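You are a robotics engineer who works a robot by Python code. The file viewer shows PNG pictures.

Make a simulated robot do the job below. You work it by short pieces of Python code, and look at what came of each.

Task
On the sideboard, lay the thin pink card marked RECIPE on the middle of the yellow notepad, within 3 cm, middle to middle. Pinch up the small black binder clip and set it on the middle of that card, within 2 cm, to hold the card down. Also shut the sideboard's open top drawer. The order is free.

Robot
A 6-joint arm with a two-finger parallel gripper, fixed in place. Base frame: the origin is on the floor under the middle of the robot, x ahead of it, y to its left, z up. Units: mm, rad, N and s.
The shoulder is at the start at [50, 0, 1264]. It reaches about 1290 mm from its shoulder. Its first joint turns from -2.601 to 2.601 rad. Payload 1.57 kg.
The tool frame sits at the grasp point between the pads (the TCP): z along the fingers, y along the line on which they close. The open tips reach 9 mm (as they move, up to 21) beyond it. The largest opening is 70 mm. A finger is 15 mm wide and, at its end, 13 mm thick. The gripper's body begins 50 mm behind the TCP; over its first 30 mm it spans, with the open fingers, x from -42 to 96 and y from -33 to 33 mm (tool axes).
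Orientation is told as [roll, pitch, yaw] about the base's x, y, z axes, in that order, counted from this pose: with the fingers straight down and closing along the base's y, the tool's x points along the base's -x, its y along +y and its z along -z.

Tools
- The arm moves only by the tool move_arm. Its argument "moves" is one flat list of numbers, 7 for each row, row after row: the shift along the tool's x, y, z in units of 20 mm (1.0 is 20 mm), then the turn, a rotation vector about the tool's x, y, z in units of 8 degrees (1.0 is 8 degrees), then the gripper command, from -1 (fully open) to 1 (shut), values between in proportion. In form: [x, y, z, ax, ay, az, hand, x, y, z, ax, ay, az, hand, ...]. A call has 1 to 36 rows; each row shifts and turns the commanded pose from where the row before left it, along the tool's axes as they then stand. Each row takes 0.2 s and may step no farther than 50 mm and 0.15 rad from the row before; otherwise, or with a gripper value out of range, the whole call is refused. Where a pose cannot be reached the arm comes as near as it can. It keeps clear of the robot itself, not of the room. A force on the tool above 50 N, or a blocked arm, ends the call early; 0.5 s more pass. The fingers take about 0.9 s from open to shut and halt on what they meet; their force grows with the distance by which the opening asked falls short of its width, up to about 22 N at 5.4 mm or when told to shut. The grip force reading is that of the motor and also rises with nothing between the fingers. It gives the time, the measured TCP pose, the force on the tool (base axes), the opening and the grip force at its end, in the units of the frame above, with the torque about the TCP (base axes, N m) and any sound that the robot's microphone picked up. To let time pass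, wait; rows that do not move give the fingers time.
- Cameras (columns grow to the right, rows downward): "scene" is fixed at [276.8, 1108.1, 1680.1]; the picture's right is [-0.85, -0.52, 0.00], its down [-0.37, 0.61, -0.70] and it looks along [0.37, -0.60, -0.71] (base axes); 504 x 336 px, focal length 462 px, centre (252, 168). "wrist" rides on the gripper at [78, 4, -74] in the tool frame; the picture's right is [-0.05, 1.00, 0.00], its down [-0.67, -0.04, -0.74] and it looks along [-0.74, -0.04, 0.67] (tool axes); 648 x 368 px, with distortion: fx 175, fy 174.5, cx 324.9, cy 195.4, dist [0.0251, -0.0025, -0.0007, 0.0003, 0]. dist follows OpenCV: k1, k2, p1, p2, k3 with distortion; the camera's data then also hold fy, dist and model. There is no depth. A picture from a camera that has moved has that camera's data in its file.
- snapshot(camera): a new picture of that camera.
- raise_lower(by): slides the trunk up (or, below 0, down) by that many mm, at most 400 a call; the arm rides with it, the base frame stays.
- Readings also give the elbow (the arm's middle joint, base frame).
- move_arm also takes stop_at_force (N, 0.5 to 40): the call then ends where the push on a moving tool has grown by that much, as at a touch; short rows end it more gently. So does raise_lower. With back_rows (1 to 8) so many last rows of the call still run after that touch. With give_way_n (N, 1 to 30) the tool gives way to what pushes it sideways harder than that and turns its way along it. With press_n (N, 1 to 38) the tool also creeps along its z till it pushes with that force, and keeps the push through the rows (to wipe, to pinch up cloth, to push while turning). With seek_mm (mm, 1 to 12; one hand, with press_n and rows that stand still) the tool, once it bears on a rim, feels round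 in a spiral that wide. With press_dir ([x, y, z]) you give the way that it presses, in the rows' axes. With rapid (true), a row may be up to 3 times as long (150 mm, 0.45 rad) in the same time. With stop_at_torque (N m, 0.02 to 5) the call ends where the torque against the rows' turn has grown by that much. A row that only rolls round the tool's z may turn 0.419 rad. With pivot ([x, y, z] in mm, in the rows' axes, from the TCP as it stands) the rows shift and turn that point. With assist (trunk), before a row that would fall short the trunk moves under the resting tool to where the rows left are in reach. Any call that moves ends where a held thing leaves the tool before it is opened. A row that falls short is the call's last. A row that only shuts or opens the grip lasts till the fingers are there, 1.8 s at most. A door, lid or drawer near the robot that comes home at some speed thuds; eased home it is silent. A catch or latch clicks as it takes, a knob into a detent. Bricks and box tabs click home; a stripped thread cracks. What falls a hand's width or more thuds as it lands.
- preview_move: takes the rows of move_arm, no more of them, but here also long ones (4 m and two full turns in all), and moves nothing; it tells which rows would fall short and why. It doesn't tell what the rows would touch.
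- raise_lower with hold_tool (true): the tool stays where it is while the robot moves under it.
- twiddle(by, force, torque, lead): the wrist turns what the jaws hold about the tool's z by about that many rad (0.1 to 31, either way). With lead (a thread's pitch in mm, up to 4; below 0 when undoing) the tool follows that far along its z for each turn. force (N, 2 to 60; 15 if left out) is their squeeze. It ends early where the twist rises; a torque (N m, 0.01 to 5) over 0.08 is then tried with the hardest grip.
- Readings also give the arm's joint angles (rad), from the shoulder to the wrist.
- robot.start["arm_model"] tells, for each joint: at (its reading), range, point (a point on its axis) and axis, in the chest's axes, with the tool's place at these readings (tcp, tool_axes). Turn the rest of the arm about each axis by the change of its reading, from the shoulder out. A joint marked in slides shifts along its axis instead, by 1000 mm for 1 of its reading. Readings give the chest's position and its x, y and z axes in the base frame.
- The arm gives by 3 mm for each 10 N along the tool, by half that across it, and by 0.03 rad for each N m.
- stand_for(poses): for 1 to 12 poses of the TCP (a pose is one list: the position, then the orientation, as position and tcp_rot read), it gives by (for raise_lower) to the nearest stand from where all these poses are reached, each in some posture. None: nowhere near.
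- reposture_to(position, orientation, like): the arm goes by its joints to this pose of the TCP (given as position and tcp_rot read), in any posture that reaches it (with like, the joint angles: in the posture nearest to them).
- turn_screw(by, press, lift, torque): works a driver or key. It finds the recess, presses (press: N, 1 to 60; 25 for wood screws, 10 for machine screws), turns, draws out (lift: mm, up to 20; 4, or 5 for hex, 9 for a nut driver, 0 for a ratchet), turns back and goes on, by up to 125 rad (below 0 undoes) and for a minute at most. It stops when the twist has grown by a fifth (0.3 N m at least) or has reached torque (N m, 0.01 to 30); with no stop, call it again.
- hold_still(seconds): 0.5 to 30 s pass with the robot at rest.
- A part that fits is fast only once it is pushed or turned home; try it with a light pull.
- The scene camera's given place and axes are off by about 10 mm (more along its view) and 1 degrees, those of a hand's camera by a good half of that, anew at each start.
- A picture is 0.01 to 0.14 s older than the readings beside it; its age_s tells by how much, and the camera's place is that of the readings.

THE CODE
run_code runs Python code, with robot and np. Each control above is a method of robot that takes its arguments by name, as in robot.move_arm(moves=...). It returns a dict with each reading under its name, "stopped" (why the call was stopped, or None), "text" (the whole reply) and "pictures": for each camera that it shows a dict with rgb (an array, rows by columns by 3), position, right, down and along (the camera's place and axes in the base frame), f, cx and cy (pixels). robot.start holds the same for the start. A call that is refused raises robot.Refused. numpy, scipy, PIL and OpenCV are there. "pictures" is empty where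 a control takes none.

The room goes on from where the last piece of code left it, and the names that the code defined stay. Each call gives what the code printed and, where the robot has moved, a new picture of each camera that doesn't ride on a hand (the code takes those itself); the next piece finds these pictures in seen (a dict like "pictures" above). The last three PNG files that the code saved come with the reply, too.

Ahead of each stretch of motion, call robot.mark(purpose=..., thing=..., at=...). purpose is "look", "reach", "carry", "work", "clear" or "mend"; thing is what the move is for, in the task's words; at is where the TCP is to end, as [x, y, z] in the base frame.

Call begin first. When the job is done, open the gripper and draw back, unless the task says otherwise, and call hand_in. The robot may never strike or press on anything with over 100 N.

Request:
begin()

```text
The code runs in /workdir/runs/start0.
time_s: 0.0
position: [434.6, 525.5, 1076.8]
tcp_rot: [0.0, 0.001, 0.0]
force: [0.3, -0.3, -0.2]
moment: [0.0, 0.0, 0.05]
opening: 70.0
grasp_force: 0.1
joint angles: [-0.937, 0.0, 0.098, 0.073, 0.0, -1.571, 0.937]
elbow: [374.1, 444.6, 1261.6]
trunk travel left (down, up): [-759.0, 211.0]
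chest position: [0.3, 0.3, 1264.5]
chest axes: [[1.0, 0.0, 0.0], [0.0, 1.0, -0.0001], [0.0, 0.0001, 1.0]]
at 0 s; pictures: scene
```

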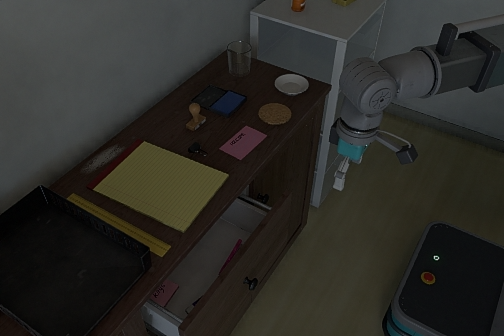

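```python
from PIL import Image
import cv2
print({k:(v if k!='pictures' else None) for k,v in robot.start.items()})
s=robot.snapshot(camera='scene'); w=robot.snapshot(camera='wrist')
S=s['pictures']['scene']; W=w['pictures']['wrist']
print({k:v for k,v in S.items() if k!='rgb'}); print({k:v for k,v in W.items() if k!='rgb'})
def save(rgb,name,scale=3,box=None,gain=1.0,gamma=0.6):
    a=np.asarray(rgb)
    if box: a=a[box[1]:box[3],box[0]:box[2]]
    a=(np.clip(a/255.*gain,0,1)**gamma*255).astype(np.uint8)
    a=cv2.resize(a,None,fx=scale,fy=scale,interpolation=cv2.INTER_CUBIC)
    Image.fromarray(a).save(name)
save(S['rgb'],'s.png',3,gain=1.4); save(W['rgb'],'w.png',2)
```

```text
{'stopped': None, 'text': 'time_s: 0.0\nposition: [434.6, 525.5, 1076.8]\ntcp_rot: [0.0, 0.001, 0.0]\nforce: [0.3, -0.3, -0.2]\nmoment: [0.0, 0.0, 0.05]\nopening: 70.0\ngrasp_force: 0.1\njoint angles: [-0.937, 0.0, 0.098, 0.073, 0.0, -1.571, 0.937]\nelbow: [374.1, 444.6, 1261.6]\ntrunk travel left (down, up): [-759.0, 211.0]\nchest position: [0.3, 0.3, 1264.5]\nchest axes: [[1.0, 0.0, 0.0], [0.0, 1.0, -0.0001], [0.0, 0.0001, 1.0]]', 'time_s': 0.0, 'position': [434.6, 525.5, 1076.8], 'tcp_rot': [0.0, 0.001, 0.0], 'force': [0.3, -0.3, -0.2], 'moment': [0.0, 0.0, 0.05], 'opening': 70.0, 'grasp_force': 0.1, 'joint angles': [-0.937, 0.0, 0.098, 0.073, 0.0, -1.571, 0.937], 'elbow': [374.1, 444.6, 1261.6], 'trunk travel left (down, up)': [-759.0, 211.0], 'chest position': [0.3, 0.3, 1264.5], 'chest axes': [[1.0, 0.0, 0.0], [0.0, 1.0, -0.0001], [0.0, 0.0001, 1.0]], 'pictures': None, 'arm_model': {'at': [-0.93811, 0.0, 0.09739, 0.07365, 0.0, -1.57062, 0.93811], 'range': [[-2.56563, 2.56563], [0.0, 0.0], [0.0, 0.31416], [0.0, 0.31416], [-2.86234, 2.86234], [-2.00713, 2.00713], [-3.00197, 3.00197]], 'point':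 [[50.0, -0.1, -109.8], [50.0, -0.1, 0.2], [320.4, 368.7, 0.2], [375.8, 444.3, 0.2], [375.8, 444.3, 0.2], [434.9, 524.9, 0.2], [434.9, 524.9, -64.8]], 'axis': [[0.0, 0.0001, -1.0], [0.0, 0.0, 0.0], [0.5913, 0.8064, 0.0001], [0.5913, 0.8064, 0.0001], [0.5913, 0.8064, 0.0001], [0.8064, -0.5913, 0.0], [0.0001, 0.0002, -1.0]], 'slides': [False, False, True, True, False, False, False], 'tcp': [434.9, 524.9, -185.9], 'tool_axes': [[-1.0, 0.0, -0.0001], [0.0, 1.0, 0.0002], [0.0001, 0.0002, -1.0]]}}
{'position': array([ 276.8, 1108.1, 1680.1]), 'right': array([-0.8526, -0.5226,  0.    ]), 'down': array([-0.3711,  0.6054, -0.7041]), 'along': array([ 0.3679, -0.6003, -0.7101]), 'f': 461.6, 'cx': 252.0, 'cy': 168.0, 'age_s': 0.084}
{'position': array([ 356.5,  529.6, 1153. ]), 'right': array([ 5.330e-02,  9.986e-01, -5.000e-04]), 'down': array([ 0.666 , -0.0352,  0.7451]), 'along': array([ 0.7441, -0.0401, -0.667 ]), 'f': 175.0, 'cx': 324.9, 'cy': 195.4, 'fy': 174.5, 'dist': array([ 0.0251, -0.0025, -0.0007,  0.0003,  0.    ]), 'model': 'radial', 'age_s': 0.066}
at 0 s; pictures: s.png, w.png
```

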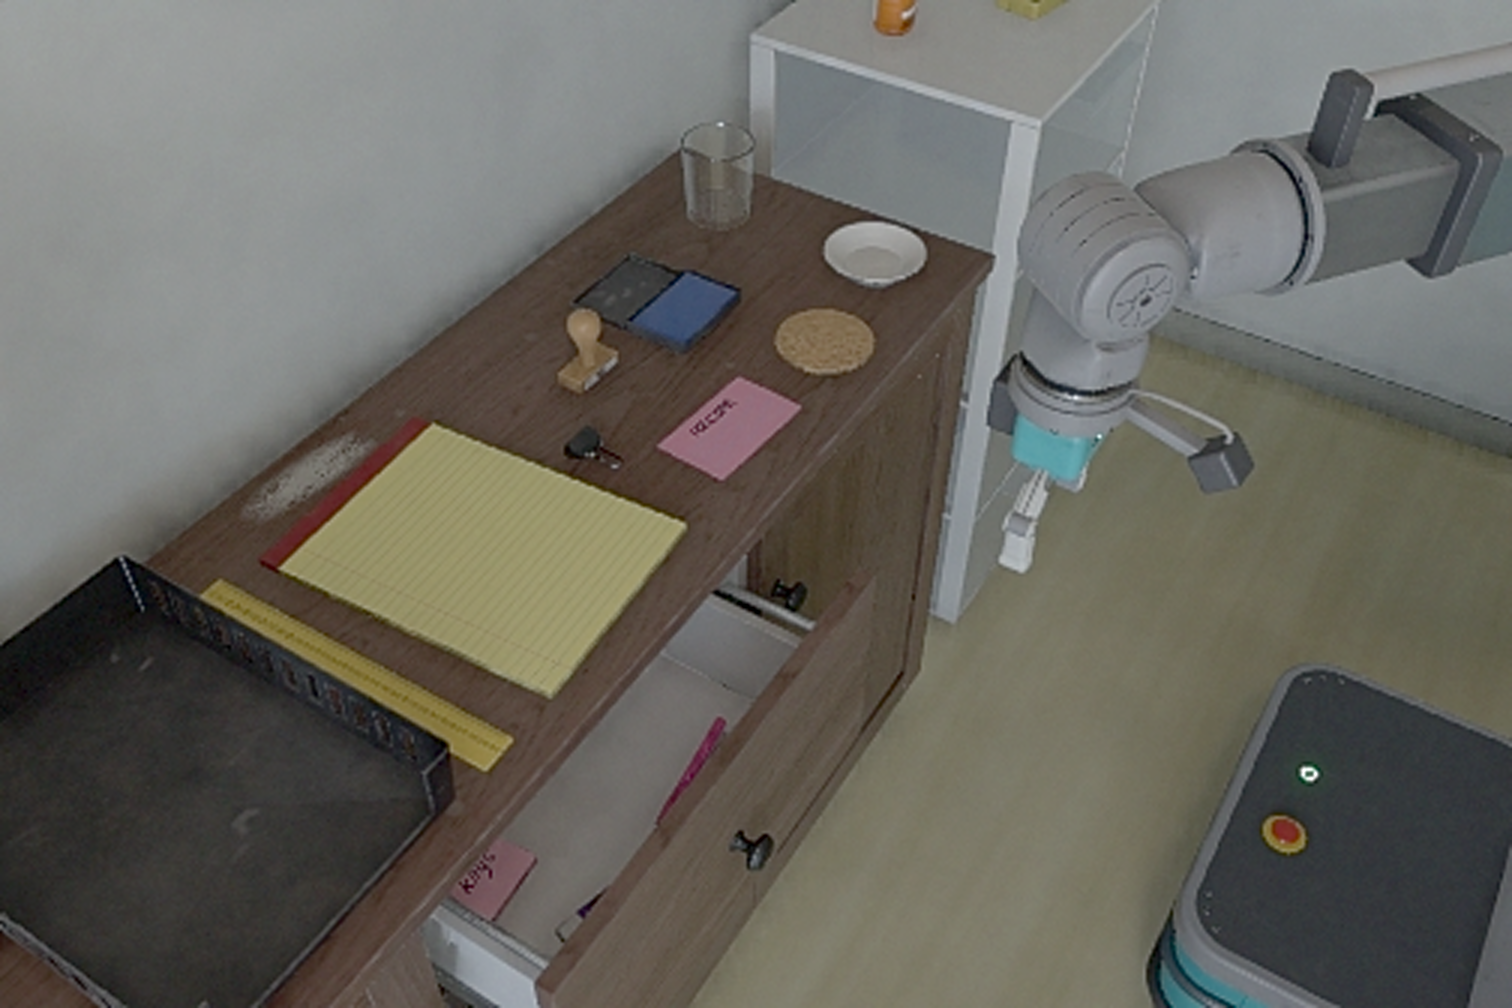

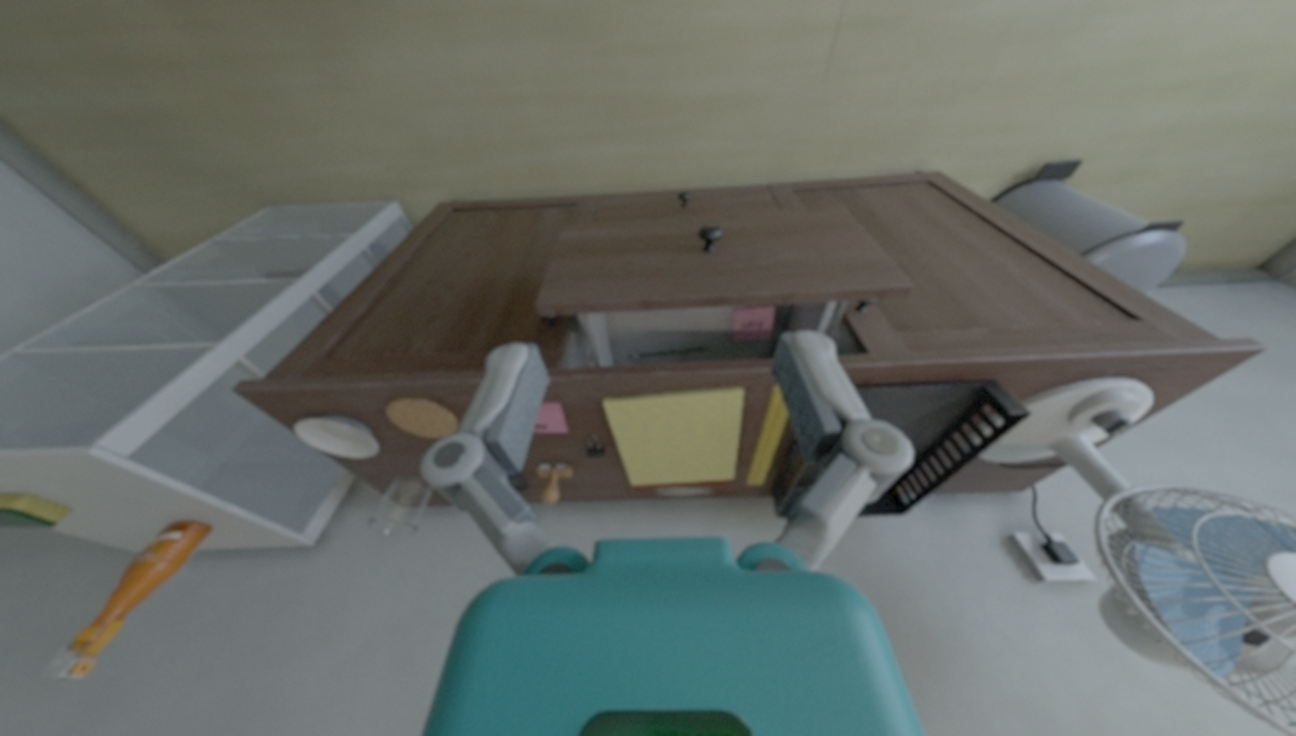

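```python
from scipy.spatial.transform import Rotation as Rot
def ray(c,u,v):
    if 'dist' in c:
        K=np.array([[c['f'],0,c['cx']],[0,c['fy'],c['cy']],[0,0,1]])
        x,y=cv2.undistortPoints(np.array([[[u,v]]],float),K,np.array(c['dist']))[0,0]
    else: x,y=(u-c['cx'])/c['f'],(v-c['cy'])/c['f']
    d=np.array(c['along'])+x*np.array(c['right'])+y*np.array(c['down'])
    return np.array(c['position'],float),d/np.linalg.norm(d)
def onz(c,u,v,z):
    o,d=ray(c,u,v); return o+d*(z-o[2])/d[2]
def tri(*obs):
    A=np.zeros((3,3));b=np.zeros(3);R=[]
    for c,u,v in obs:
        o,d=ray(c,u,v);M=np.eye(3)-np.outer(d,d);A+=M;b+=M@o;R.append((o,M))
    p=np.linalg.solve(A,b);return p.round(1),[round(float(np.linalg.norm(M@(p-o))),1) for o,M in R]
def proj(c,p):
    q=np.array(p,float)-c['position'];q=np.array([q@c['right'],q@c['down'],q@c['along']])
    if 'dist' in c:
        K=np.array([[c['f'],0,c['cx']],[0,c['fy'],c['cy']],[0,0,1]])
        return cv2.projectPoints(q[None],np.zeros(3),np.zeros(3),K,np.array(c['dist']))[0].ravel()
    return np.array([c['cx']+c['f']*q[0]/q[2],c['cy']+c['f']*q[1]/q[2]])
def avg(cam,n=8):
    ps=[robot.snapshot(camera=cam)['pictures'][cam] for i in range(n)]
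    c=dict(ps[-1]); c['rgb']=np.mean([p['rgb'] for p in ps],0); return c
S0=avg('scene');W0=avg('wrist')
def un(p,s): return ((p[0]+.5)/s-.5,(p[1]+.5)/s-.5)
for n,a,b in [('pad1',(686,523),(604,399)),('pad2',(552,695),(744,388)),('pad3',(277,570),(735,480)),('pad4',(433,424),(630,486)),('card',(721,479),(561,403)),('card2',(657,445),(568,433)),('corner',(993,258),(238,386)),('knob',(758,851),(710,234)),('clip',(583,443),(595,450)),('drw',(872,580),(538,304))]:
    print(n,tri((S0,*un(a,3)),(W0,*un(b,2))))
save(S0['rgb'],'s.png',10,box=(170,100,290,180),gain=1.6); save(W0['rgb'],'w.png',7,box=(220,130,420,270))
```

```text
pad1 (array([761.6, 433.1, 811.1]), [7.7, 7.7])
pad2 (array([744.7, 641.9, 814.3]), [7.7, 7.7])
pad3 (array([1017.7,  661.9,  818.5]), [7.5, 7.5])
pad4 (array([1035.8,  448. ,  813.8]), [4.1, 4.1])
card (array([770.4, 364.6, 806. ]), [5.6, 5.6])
card2 (array([843.6, 359.9, 810.2]), [4.5, 4.5])
corner (array([ 715.4, -101.9,  792.6]), [0.5, 0.5])
knob (array([583. , 598.5, 670.3]), [6.6, 6.6])
clip (array([901.8, 395.4, 810.2]), [6.1, 6.1])
drw (array([609.4, 371.5, 774.2]), [3.2, 3.2])
at 0 s; pictures: s.png, w.png
```

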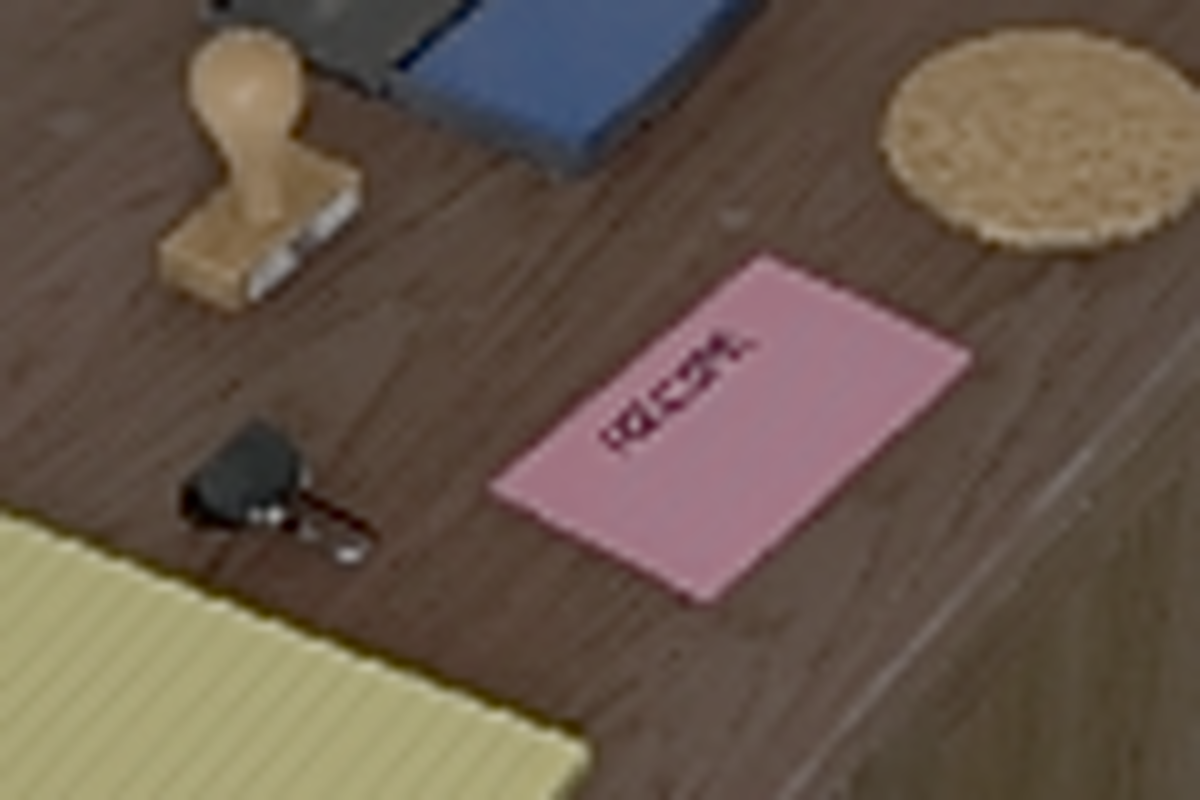

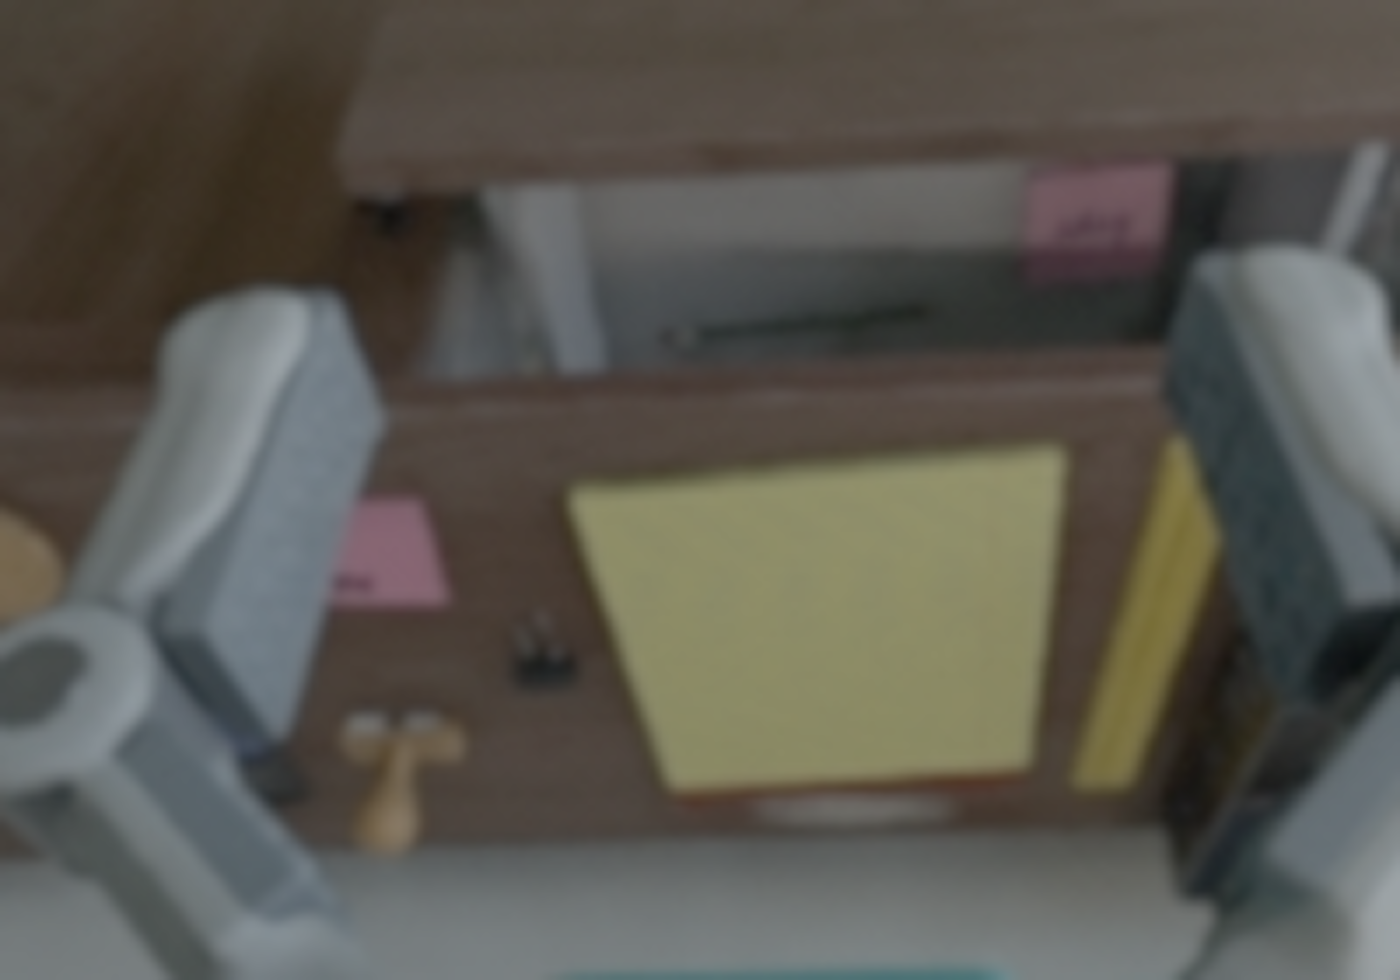

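```python
R0=np.diag([-1.,1,-1])
def Rof(rpy): return Rot.from_euler('xyz',rpy).as_matrix()@R0
def rpyof(R): return Rot.from_matrix(R@R0.T).as_euler('xyz')
def topview(c,z,x0,x1,y0,y1,s=2,name='t.png',gain=1.4,gamma=.6,grid=50):
    xs=np.arange(x1,x0,-1/s);ys=np.arange(y1,y0,-1/s)
    X,Y=np.meshgrid(xs,ys,indexing='ij');P=np.stack([X,Y,np.full_like(X,z)],-1)-c['position']
    a=P@c['right']/(P@c['along']);b=P@c['down']/(P@c['along'])
    if 'dist' in c:
        k1,k2,p1,p2,k3=c['dist'];r=a*a+b*b;g=1+k1*r+k2*r*r
        a,b=a*g+2*p1*a*b+p2*(r+2*a*a),b*g+p1*(r+2*b*b)+2*p2*a*b
    u=c['cx']+c['f']*a;v=c['cy']+c.get('fy',c['f'])*b
    im=cv2.remap(np.asarray(c['rgb'],np.float32),u.astype(np.float32),v.astype(np.float32),cv2.INTER_CUBIC)
    im=np.ascontiguousarray((np.clip(im/255*gain,0,1)**gamma*255).astype(np.uint8))
    ov=im.copy()
    for x in range(int(np.ceil(x0/grid))*grid,x1,grid):
        r=int((x1-x)*s);cv2.line(ov,(0,r),(im.shape[1],r),(0,255,255),1);cv2.putText(im,str(x),(2,r-2),0,.45,(255,255,0));cv2.putText(ov,str(x),(2,r-2),0,.45,(255,255,0))
    for y in range(int(np.ceil(y0/grid))*grid,y1,grid):
        r=int((y1-y)*s);cv2.line(ov,(r,0),(r,im.shape[0]),(0,255,255),1);cv2.putText(im,str(y),(r+2,12),0,.45,(255,255,0));cv2.putText(ov,str(y),(r+2,12),0,.45,(255,255,0))
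    im=cv2.addWeighted(im,.75,ov,.25,0)
    Image.fromarray(im).save(name)
topview(S0,805,560,1180,-130,820,1.5,'t.png')
topview(W0,805,560,1180,-130,820,1.5,'t2.png',gain=1)
print(robot.preview_move(moves=[0,0,10,0,0,0,-1])['text'])
print(robot.preview_move(moves=[0,0,2,0,0,0,-1]*8)['text'])
print(robot.stand_for(poses=[[560,598,700,0,-1.0,0],[700,598,700,0,-1.0,0]])['text'])
```

```text
would fall short: row 1 (row 1: the arm can't take that pose from this posture; short by 199.0 mm and 0.0 rad; the last pose is in reach with the trunk moved by -200.0 mm; with assist the robot looks for a place from which the rows are in reach)
would fall short: row 1, 2, 3, 4, 5, 6, 7, 8 (row 1: the arm can't take that pose from this posture; short by 39.0 mm and 0.0 rad; no clear posture reaches the last pose from here; with assist the robot looks for a place from which the rows are in reach)
by: None
at 0 s; pictures: scene, t.png, t2.png
```

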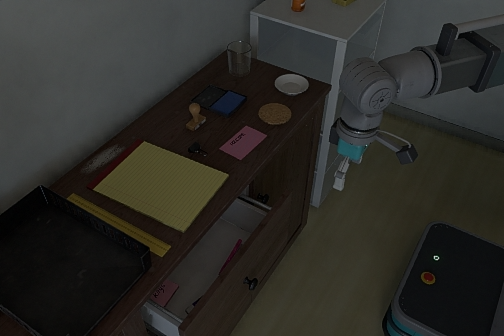

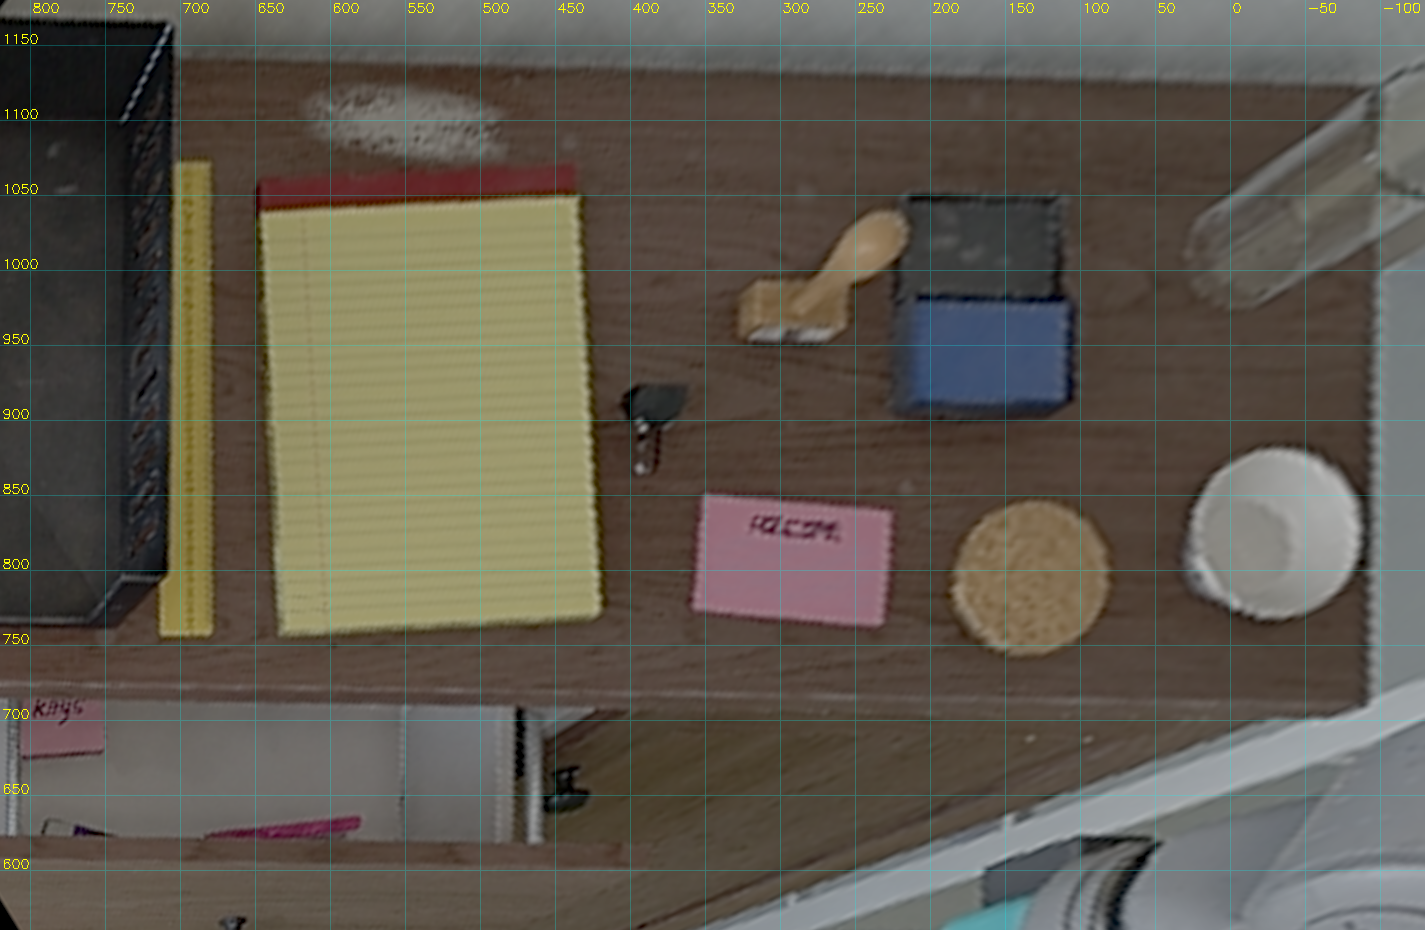

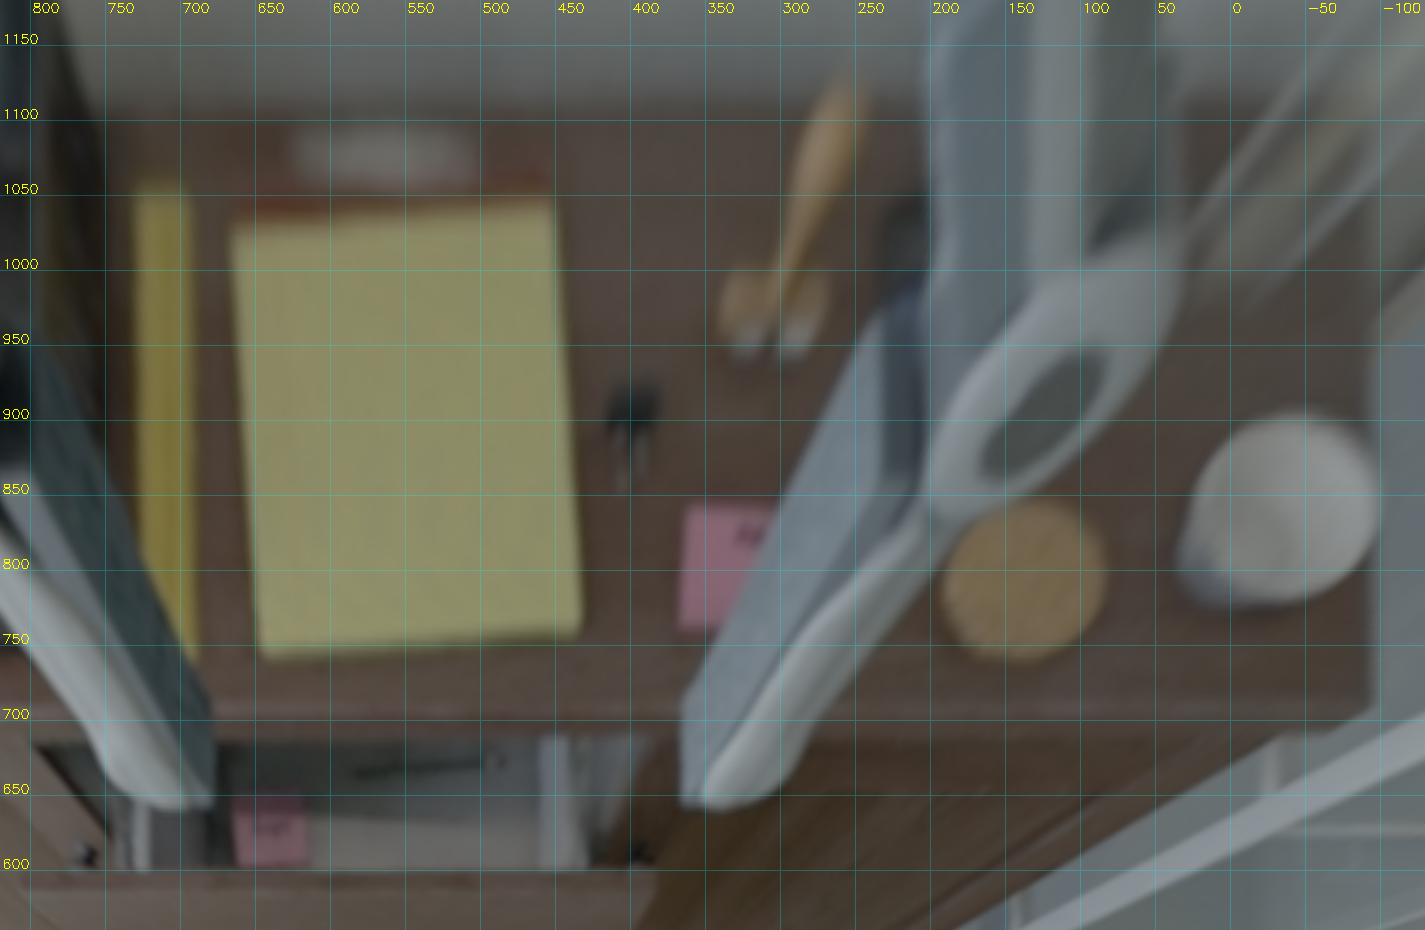

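```python
for m in ([0,0,.1,0,0,0,-1],[0,0,.25,0,0,0,-1],[0,0,.5,0,0,0,-1],[0,0,1,0,0,0,-1],[0,0,1.5,0,0,0,-1],[0,0,-1,0,0,0,-1],[0,0,.25,0,0,0,-1]*8,[-2,0,0,0,0,0,-1]*8,[0,0,0,0,1,0,-1]*6):
    r=robot.preview_move(moves=m);print(m[:7],len(m)//7,r['text'])
print(r)
for ps in ([[800,300,850,0,0,0]],[[800,300,856.8,0,0,0]],[[800,300,876.8,0,0,0]],[[560,598,700,0,-1.0,0]],[[560,598,700,0,1.0,0]]):
    print(ps,robot.stand_for(poses=ps)['text'])
print(Rof([0,-1,0]))
```

```text
[0, 0, 0.1, 0, 0, 0, -1] 1 every row is in reach
[0, 0, 0.25, 0, 0, 0, -1] 1 would fall short: row 1 (row 1: the arm can't take that pose from this posture; short by 5.0 mm and 0.0 rad; no clear posture reaches the last pose from here; with assist the robot looks for a place from which the rows are in reach)
[0, 0, 0.5, 0, 0, 0, -1] 1 would fall short: row 1 (row 1: the arm can't take that pose from this posture; short by 10.0 mm and 0.0 rad; no clear posture reaches the last pose from here; with assist the robot looks for a place from which the rows are in reach)
[0, 0, 1, 0, 0, 0, -1] 1 would fall short: row 1 (row 1: the arm can't take that pose from this posture; short by 20.0 mm and 0.0 rad; no clear posture reaches the last pose from here; with assist the robot looks for a place from which the rows are in reach)
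[0, 0, 1.5, 0, 0, 0, -1] 1 would fall short: row 1 (row 1: the arm can't take that pose from this posture; short by 30.0 mm and 0.0 rad; no clear posture reaches the last pose from here; with assist the robot looks for a place from which the rows are in reach)
[0, 0, -1, 0, 0, 0, -1] 1 would fall short: row 1 (row 1: the arm can't take that pose from this posture; short by 20.0 mm and 0.0 rad; no clear posture reaches the last pose from here; with assist the robot looks for a place from which the rows are in reach)
[0, 0, 0.25, 0, 0, 0, -1] 8 would fall short: row 1, 2, 3, 4, 5, 6, 7, 8 (row 1: the arm can't take that pose from this posture; short by 5.0 mm and 0.0 rad; no clear posture reaches the last pose from here; with assist the robot looks for a place from which the rows are in reach)
[-2, 0, 0, 0, 0, 0, -1] 8 every row is in reach
[0, 0, 0, 0, 1, 0, -1] 6 would fall short: row 2, 3, 4, 5, 6 (row 2: the arm can't take that pose from this posture; short by 2.0 mm and 0.14 rad; no clear posture reaches the last pose from here; with assist the robot looks for a place from which the rows are in reach)
{'stopped': None, 'text': "would fall short: row 2, 3, 4, 5, 6 (row 2: the arm can't take that pose from this posture; short by 2.0 mm and 0.14 rad; no clear posture reaches the last pose from here; with assist the robot looks for a place from which the rows are in reach)", 'would fall short': "row 2, 3, 4, 5, 6 (row 2: the arm can't take that pose from this posture; short by 2.0 mm and 0.14 rad; no clear posture reaches the last pose from here; with assist the robot looks for a place from which the rows are in reach)", 'pictures': {}}
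[[800, 300, 850, 0, 0, 0]] by: None
[[800, 300, 856.8, 0, 0, 0]] by: None
[[800, 300, 876.8, 0, 0, 0]] by: -200.0
[[560, 598, 700, 0, -1.0, 0]] by: None
[[560, 598, 700, 0, 1.0, 0]] by: None
[[-0.54030231  0.          0.84147098]
 [ 0.          1.          0.        ]
 [-0.84147098  0.         -0.54030231]]
at 0 s; pictures: scene
```

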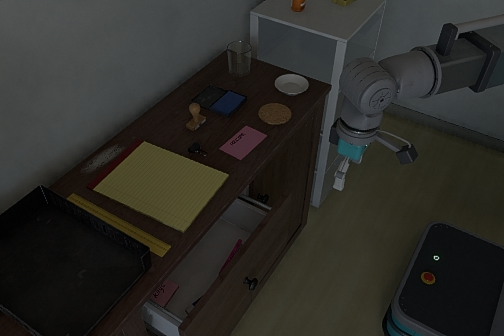

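```python
from scipy.spatial.transform import Slerp
L=186.1
st=dict(robot.start)
def upd(r,show=True):
    global st
    if 'position' in r: st=r
    if show: print(r['text'], '| stopped:',r['stopped'])
    return r
def cur(): return np.array(st['position'],float),Rof(st['tcp_rot'])
def g_of(op): return float(np.clip(1-2*op/70,-1,1))
def rows_from(poses,gs):
    out=[]
    for (p0,Ra),(p1,Rb),g in zip(poses[:-1],poses[1:],gs):
        out+=list(Ra.T@(p1-p0)/20)+list(Rot.from_matrix(Ra.T@Rb).as_rotvec()/np.radians(8))+[g]
    return [float(x) for x in out]
def prof(n,a=.25):
    t=(np.arange(n)+.5)/n;v=np.minimum(1,np.minimum(t,1-t)/a);return np.r_[0,np.cumsum(v)/v.sum()].clip(0,1)
def plan(xy,R1,g,step=35,astep=.13,via=None,nmin=2,g0=None):
    p0,Ra=cur()
    if R1 is None: R1=Ra
    C0=p0-L*Ra[:,2];C1=np.r_[np.array(xy,float)-L*R1[:2,2],C0[2]]
    Cm=(C0+C1)/2 if via is None else np.r_[via,C0[2]]
    sl=Slerp([0,1],Rot.from_matrix([Ra,R1]))
    for n in range(nmin,37):
        ss=prof(n);P=[]
        for s in ss:
            R=sl(s).as_matrix();C=(1-s)**2*C0+2*s*(1-s)*Cm+s*s*C1;P.append((C+L*R[:,2],R))
        m=np.array(rows_from(P,[g]*n if g0 is None else list(g0+(g-g0)*ss[1:]))).reshape(-1,7)
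        if np.linalg.norm(m[:,:3],axis=1).max()*20<=step and np.linalg.norm(m[:,3:6],axis=1).max()*np.radians(8)<=astep: break
    return m.ravel().tolist(),P
for n,a,b in [('top+y',(540,985),(911,286)),('top-y',(872,580),(538,304)),('knobbase',(737,843),(708,249)),('knob',(760,851),(710,233))]:
    print(n,tri((S0,*un(a,3)),(W0,*un(b,2))))
Rpush=Rof([0,-np.radians(70),0])
m,P=plan([545,598],Rpush,1)
print(len(m)//7,P[-1][0],robot.preview_move(moves=m)['text'])
save(S0['rgb'],'s.png',7,box=(130,180,320,336),gain=1.8)
```

```text
top+y (array([613.9, 822.7, 784.2]), [12.4, 12.4])
top-y (array([609.4, 371.5, 774.2]), [3.2, 3.2])
knobbase (array([605.1, 598.1, 665. ]), [5.0, 5.0])
knob (array([581.2, 598.2, 671.5]), [6.6, 6.6])
13 [ 545.          598.         1199.24995828] every row is in reach
at 0 s; pictures: scene, s.png
```

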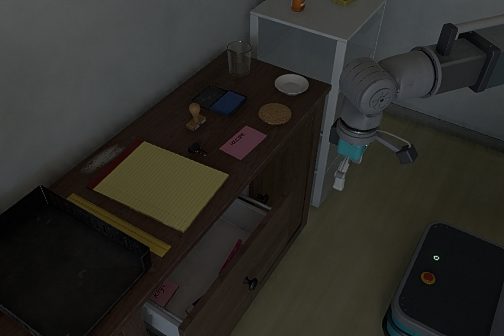

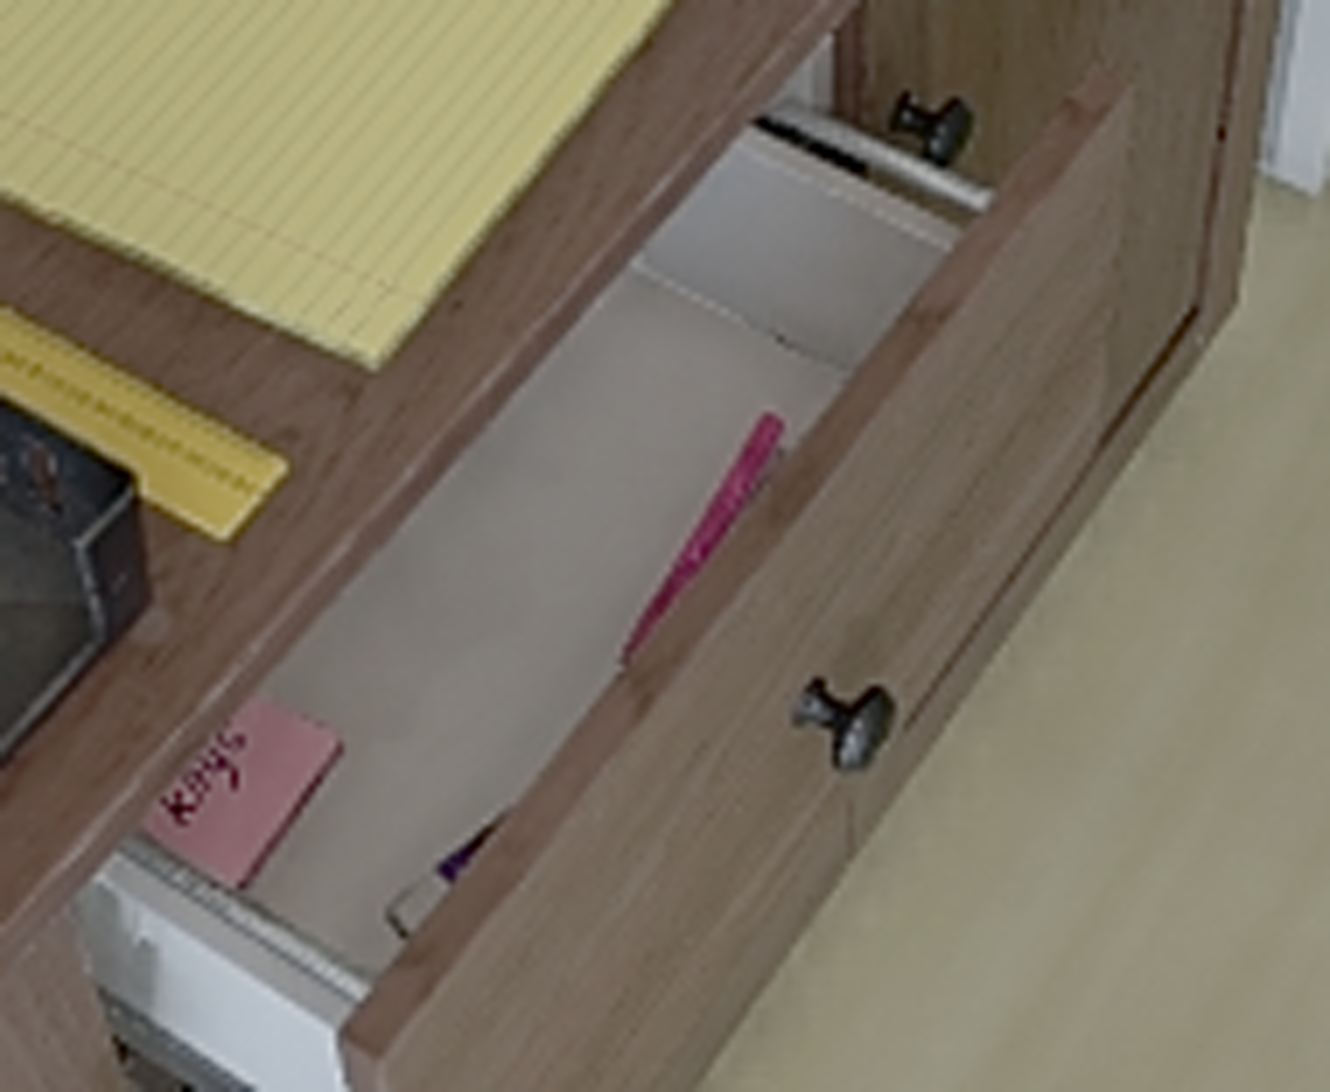

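```python
robot.mark(purpose='reach',thing="the sideboard's open top drawer",at=[545,598,740])
upd(robot.move_arm(moves=m))
W1=avg('wrist',6);st1=dict(st)
upd(robot.raise_lower(by=-260))
W2=avg('wrist',6);st2=dict(st)
save(W1['rgb'],'w1.png',2);save(W2['rgb'],'w2.png',2)
```

```text
time_s: 3.0
position: [545.9, 598.1, 1199.3]
tcp_rot: [0.009, -1.219, -0.01]
force: [0.0, 0.2, 0.9]
moment: [-0.02, -0.01, 0.01]
opening: 0.1
grasp_force: 18.5
joint angles: [-1.077, 0.0, 0.11, 0.089, -1.176, -1.112, 1.391]
elbow: [324.1, 506.9, 1265.9]
joints allow a turn about the tool's z of: [1.571, -4.363]
trunk travel left (down, up): [-759.0, 211.0]
chest position: [0.4, 0.0, 1264.8]
chest axes: [[1.0, 0.0, 0.0], [0.0, 1.0, 0.0], [0.0, 0.0, 1.0]] | stopped: None
time_s: 6.5
position: [546.6, 596.6, 939.7]
tcp_rot: [0.008, -1.222, -0.007]
force: [-0.7, -0.8, -0.1]
moment: [-0.01, 0.0, -0.01]
opening: 0.1
grasp_force: 18.0
joint angles: [-1.077, 0.0, 0.11, 0.089, -1.176, -1.11, 1.391]
elbow: [323.9, 507.6, 1004.5]
trunk travel left (down, up): [-499.0, 471.0]
chest position: [0.5, 0.1, 1004.8]
chest axes: [[1.0, 0.0, 0.0], [0.0, 1.0, 0.0], [0.0, 0.0, 1.0]] | stopped: None
at 6 s; pictures: scene, w1.png, w2.png
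```

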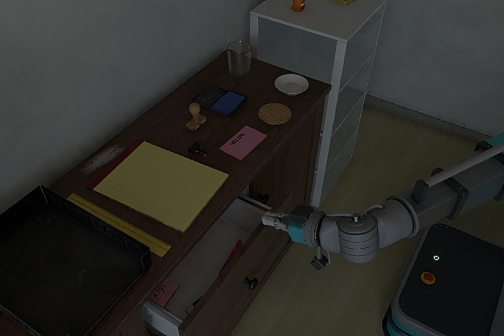

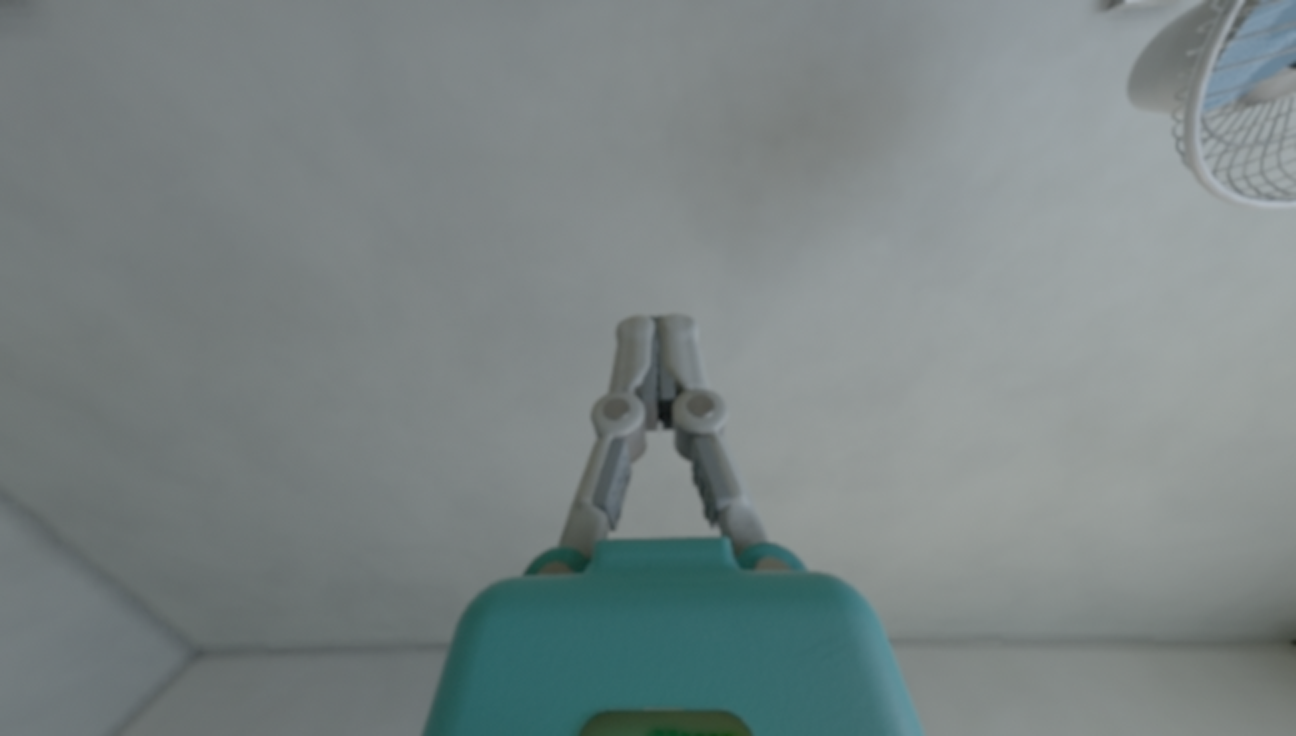

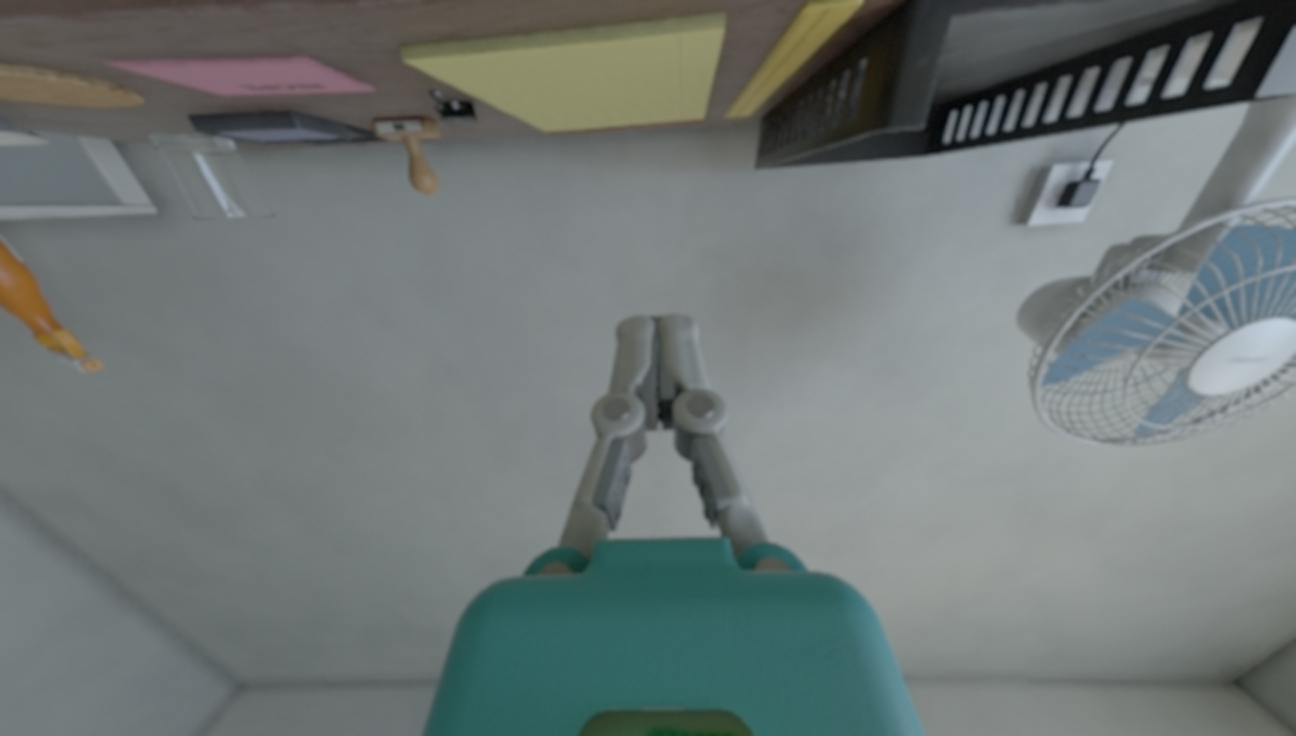

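```python
S2=avg('scene',6)
for n,a,b,c in [('pad1',(686,523),(604,399),(403,61)),('pad2',(552,695),(744,388),(725,28)),('pad3',(277,570),(735,480),(705,119)),('pad4',(433,424),(630,486),(546,131)),('card',(721,479),(561,403),(307,57)),('card2',(657,445),(568,433),(377,91))]:
    print(n,tri((S0,*un(a,3)),(W0,*un(b,2)),(W2,*un(c,2))),tri((W0,*un(b,2)),(W2,*un(c,2))))
upd(robot.raise_lower(by=-200))
W3=avg('wrist',6);S3=avg('scene',6);st3=dict(st)
save(W3['rgb'],'w1.png',2);save(S3['rgb'],'s.png',3,gain=1.4)
```

```text
pad1 (array([766.8, 431. , 803.9]), [9.6, 6.6, 3.4]) (array([760.7, 436.6, 803.2]), [0.0, 0.0])
pad2 (array([747.5, 643.3, 807.6]), [11.1, 5.1, 6.2]) (array([747.4, 647.5, 802.6]), [0.1, 0.1])
pad3 (array([1025.5,  663. ,  808.2]), [12.3, 5.1, 8.6]) (array([1042.7,  670.7,  798.3]), [1.1, 1.1])
pad4 (array([1044.8,  447.2,  804.5]), [9.0, 2.3, 7.8]) (array([1064.8,  447.3,  795.7]), [0.4, 0.4])
card (array([777.4, 360. , 796.5]), [7.7, 4.9, 3.2]) (array([775.3, 364.2, 795. ]), [0.9, 0.9])
card2 (array([853. , 354.4, 798.9]), [7.5, 4.4, 4.3]) (array([856.7, 356. , 795.1]), [1.9, 1.9])
time_s: 9.2
position: [545.5, 598.3, 739.3]
tcp_rot: [-0.002, -1.223, 0.002]
force: [0.0, -0.6, -0.5]
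moment: [0.0, -0.01, -0.01]
opening: 0.1
grasp_force: 18.3
joint angles: [-1.077, 0.0, 0.11, 0.089, -1.178, -1.112, 1.389]
elbow: [325.8, 507.8, 803.9]
trunk travel left (down, up): [-299.0, 671.0]
chest position: [-0.0, -0.6, 804.9]
chest axes: [[1.0, 0.0, 0.0], [0.0, 1.0, -0.0001], [0.0, 0.0001, 1.0]] | stopped: None
at 9 s; pictures: scene, w1.png, s.png
```

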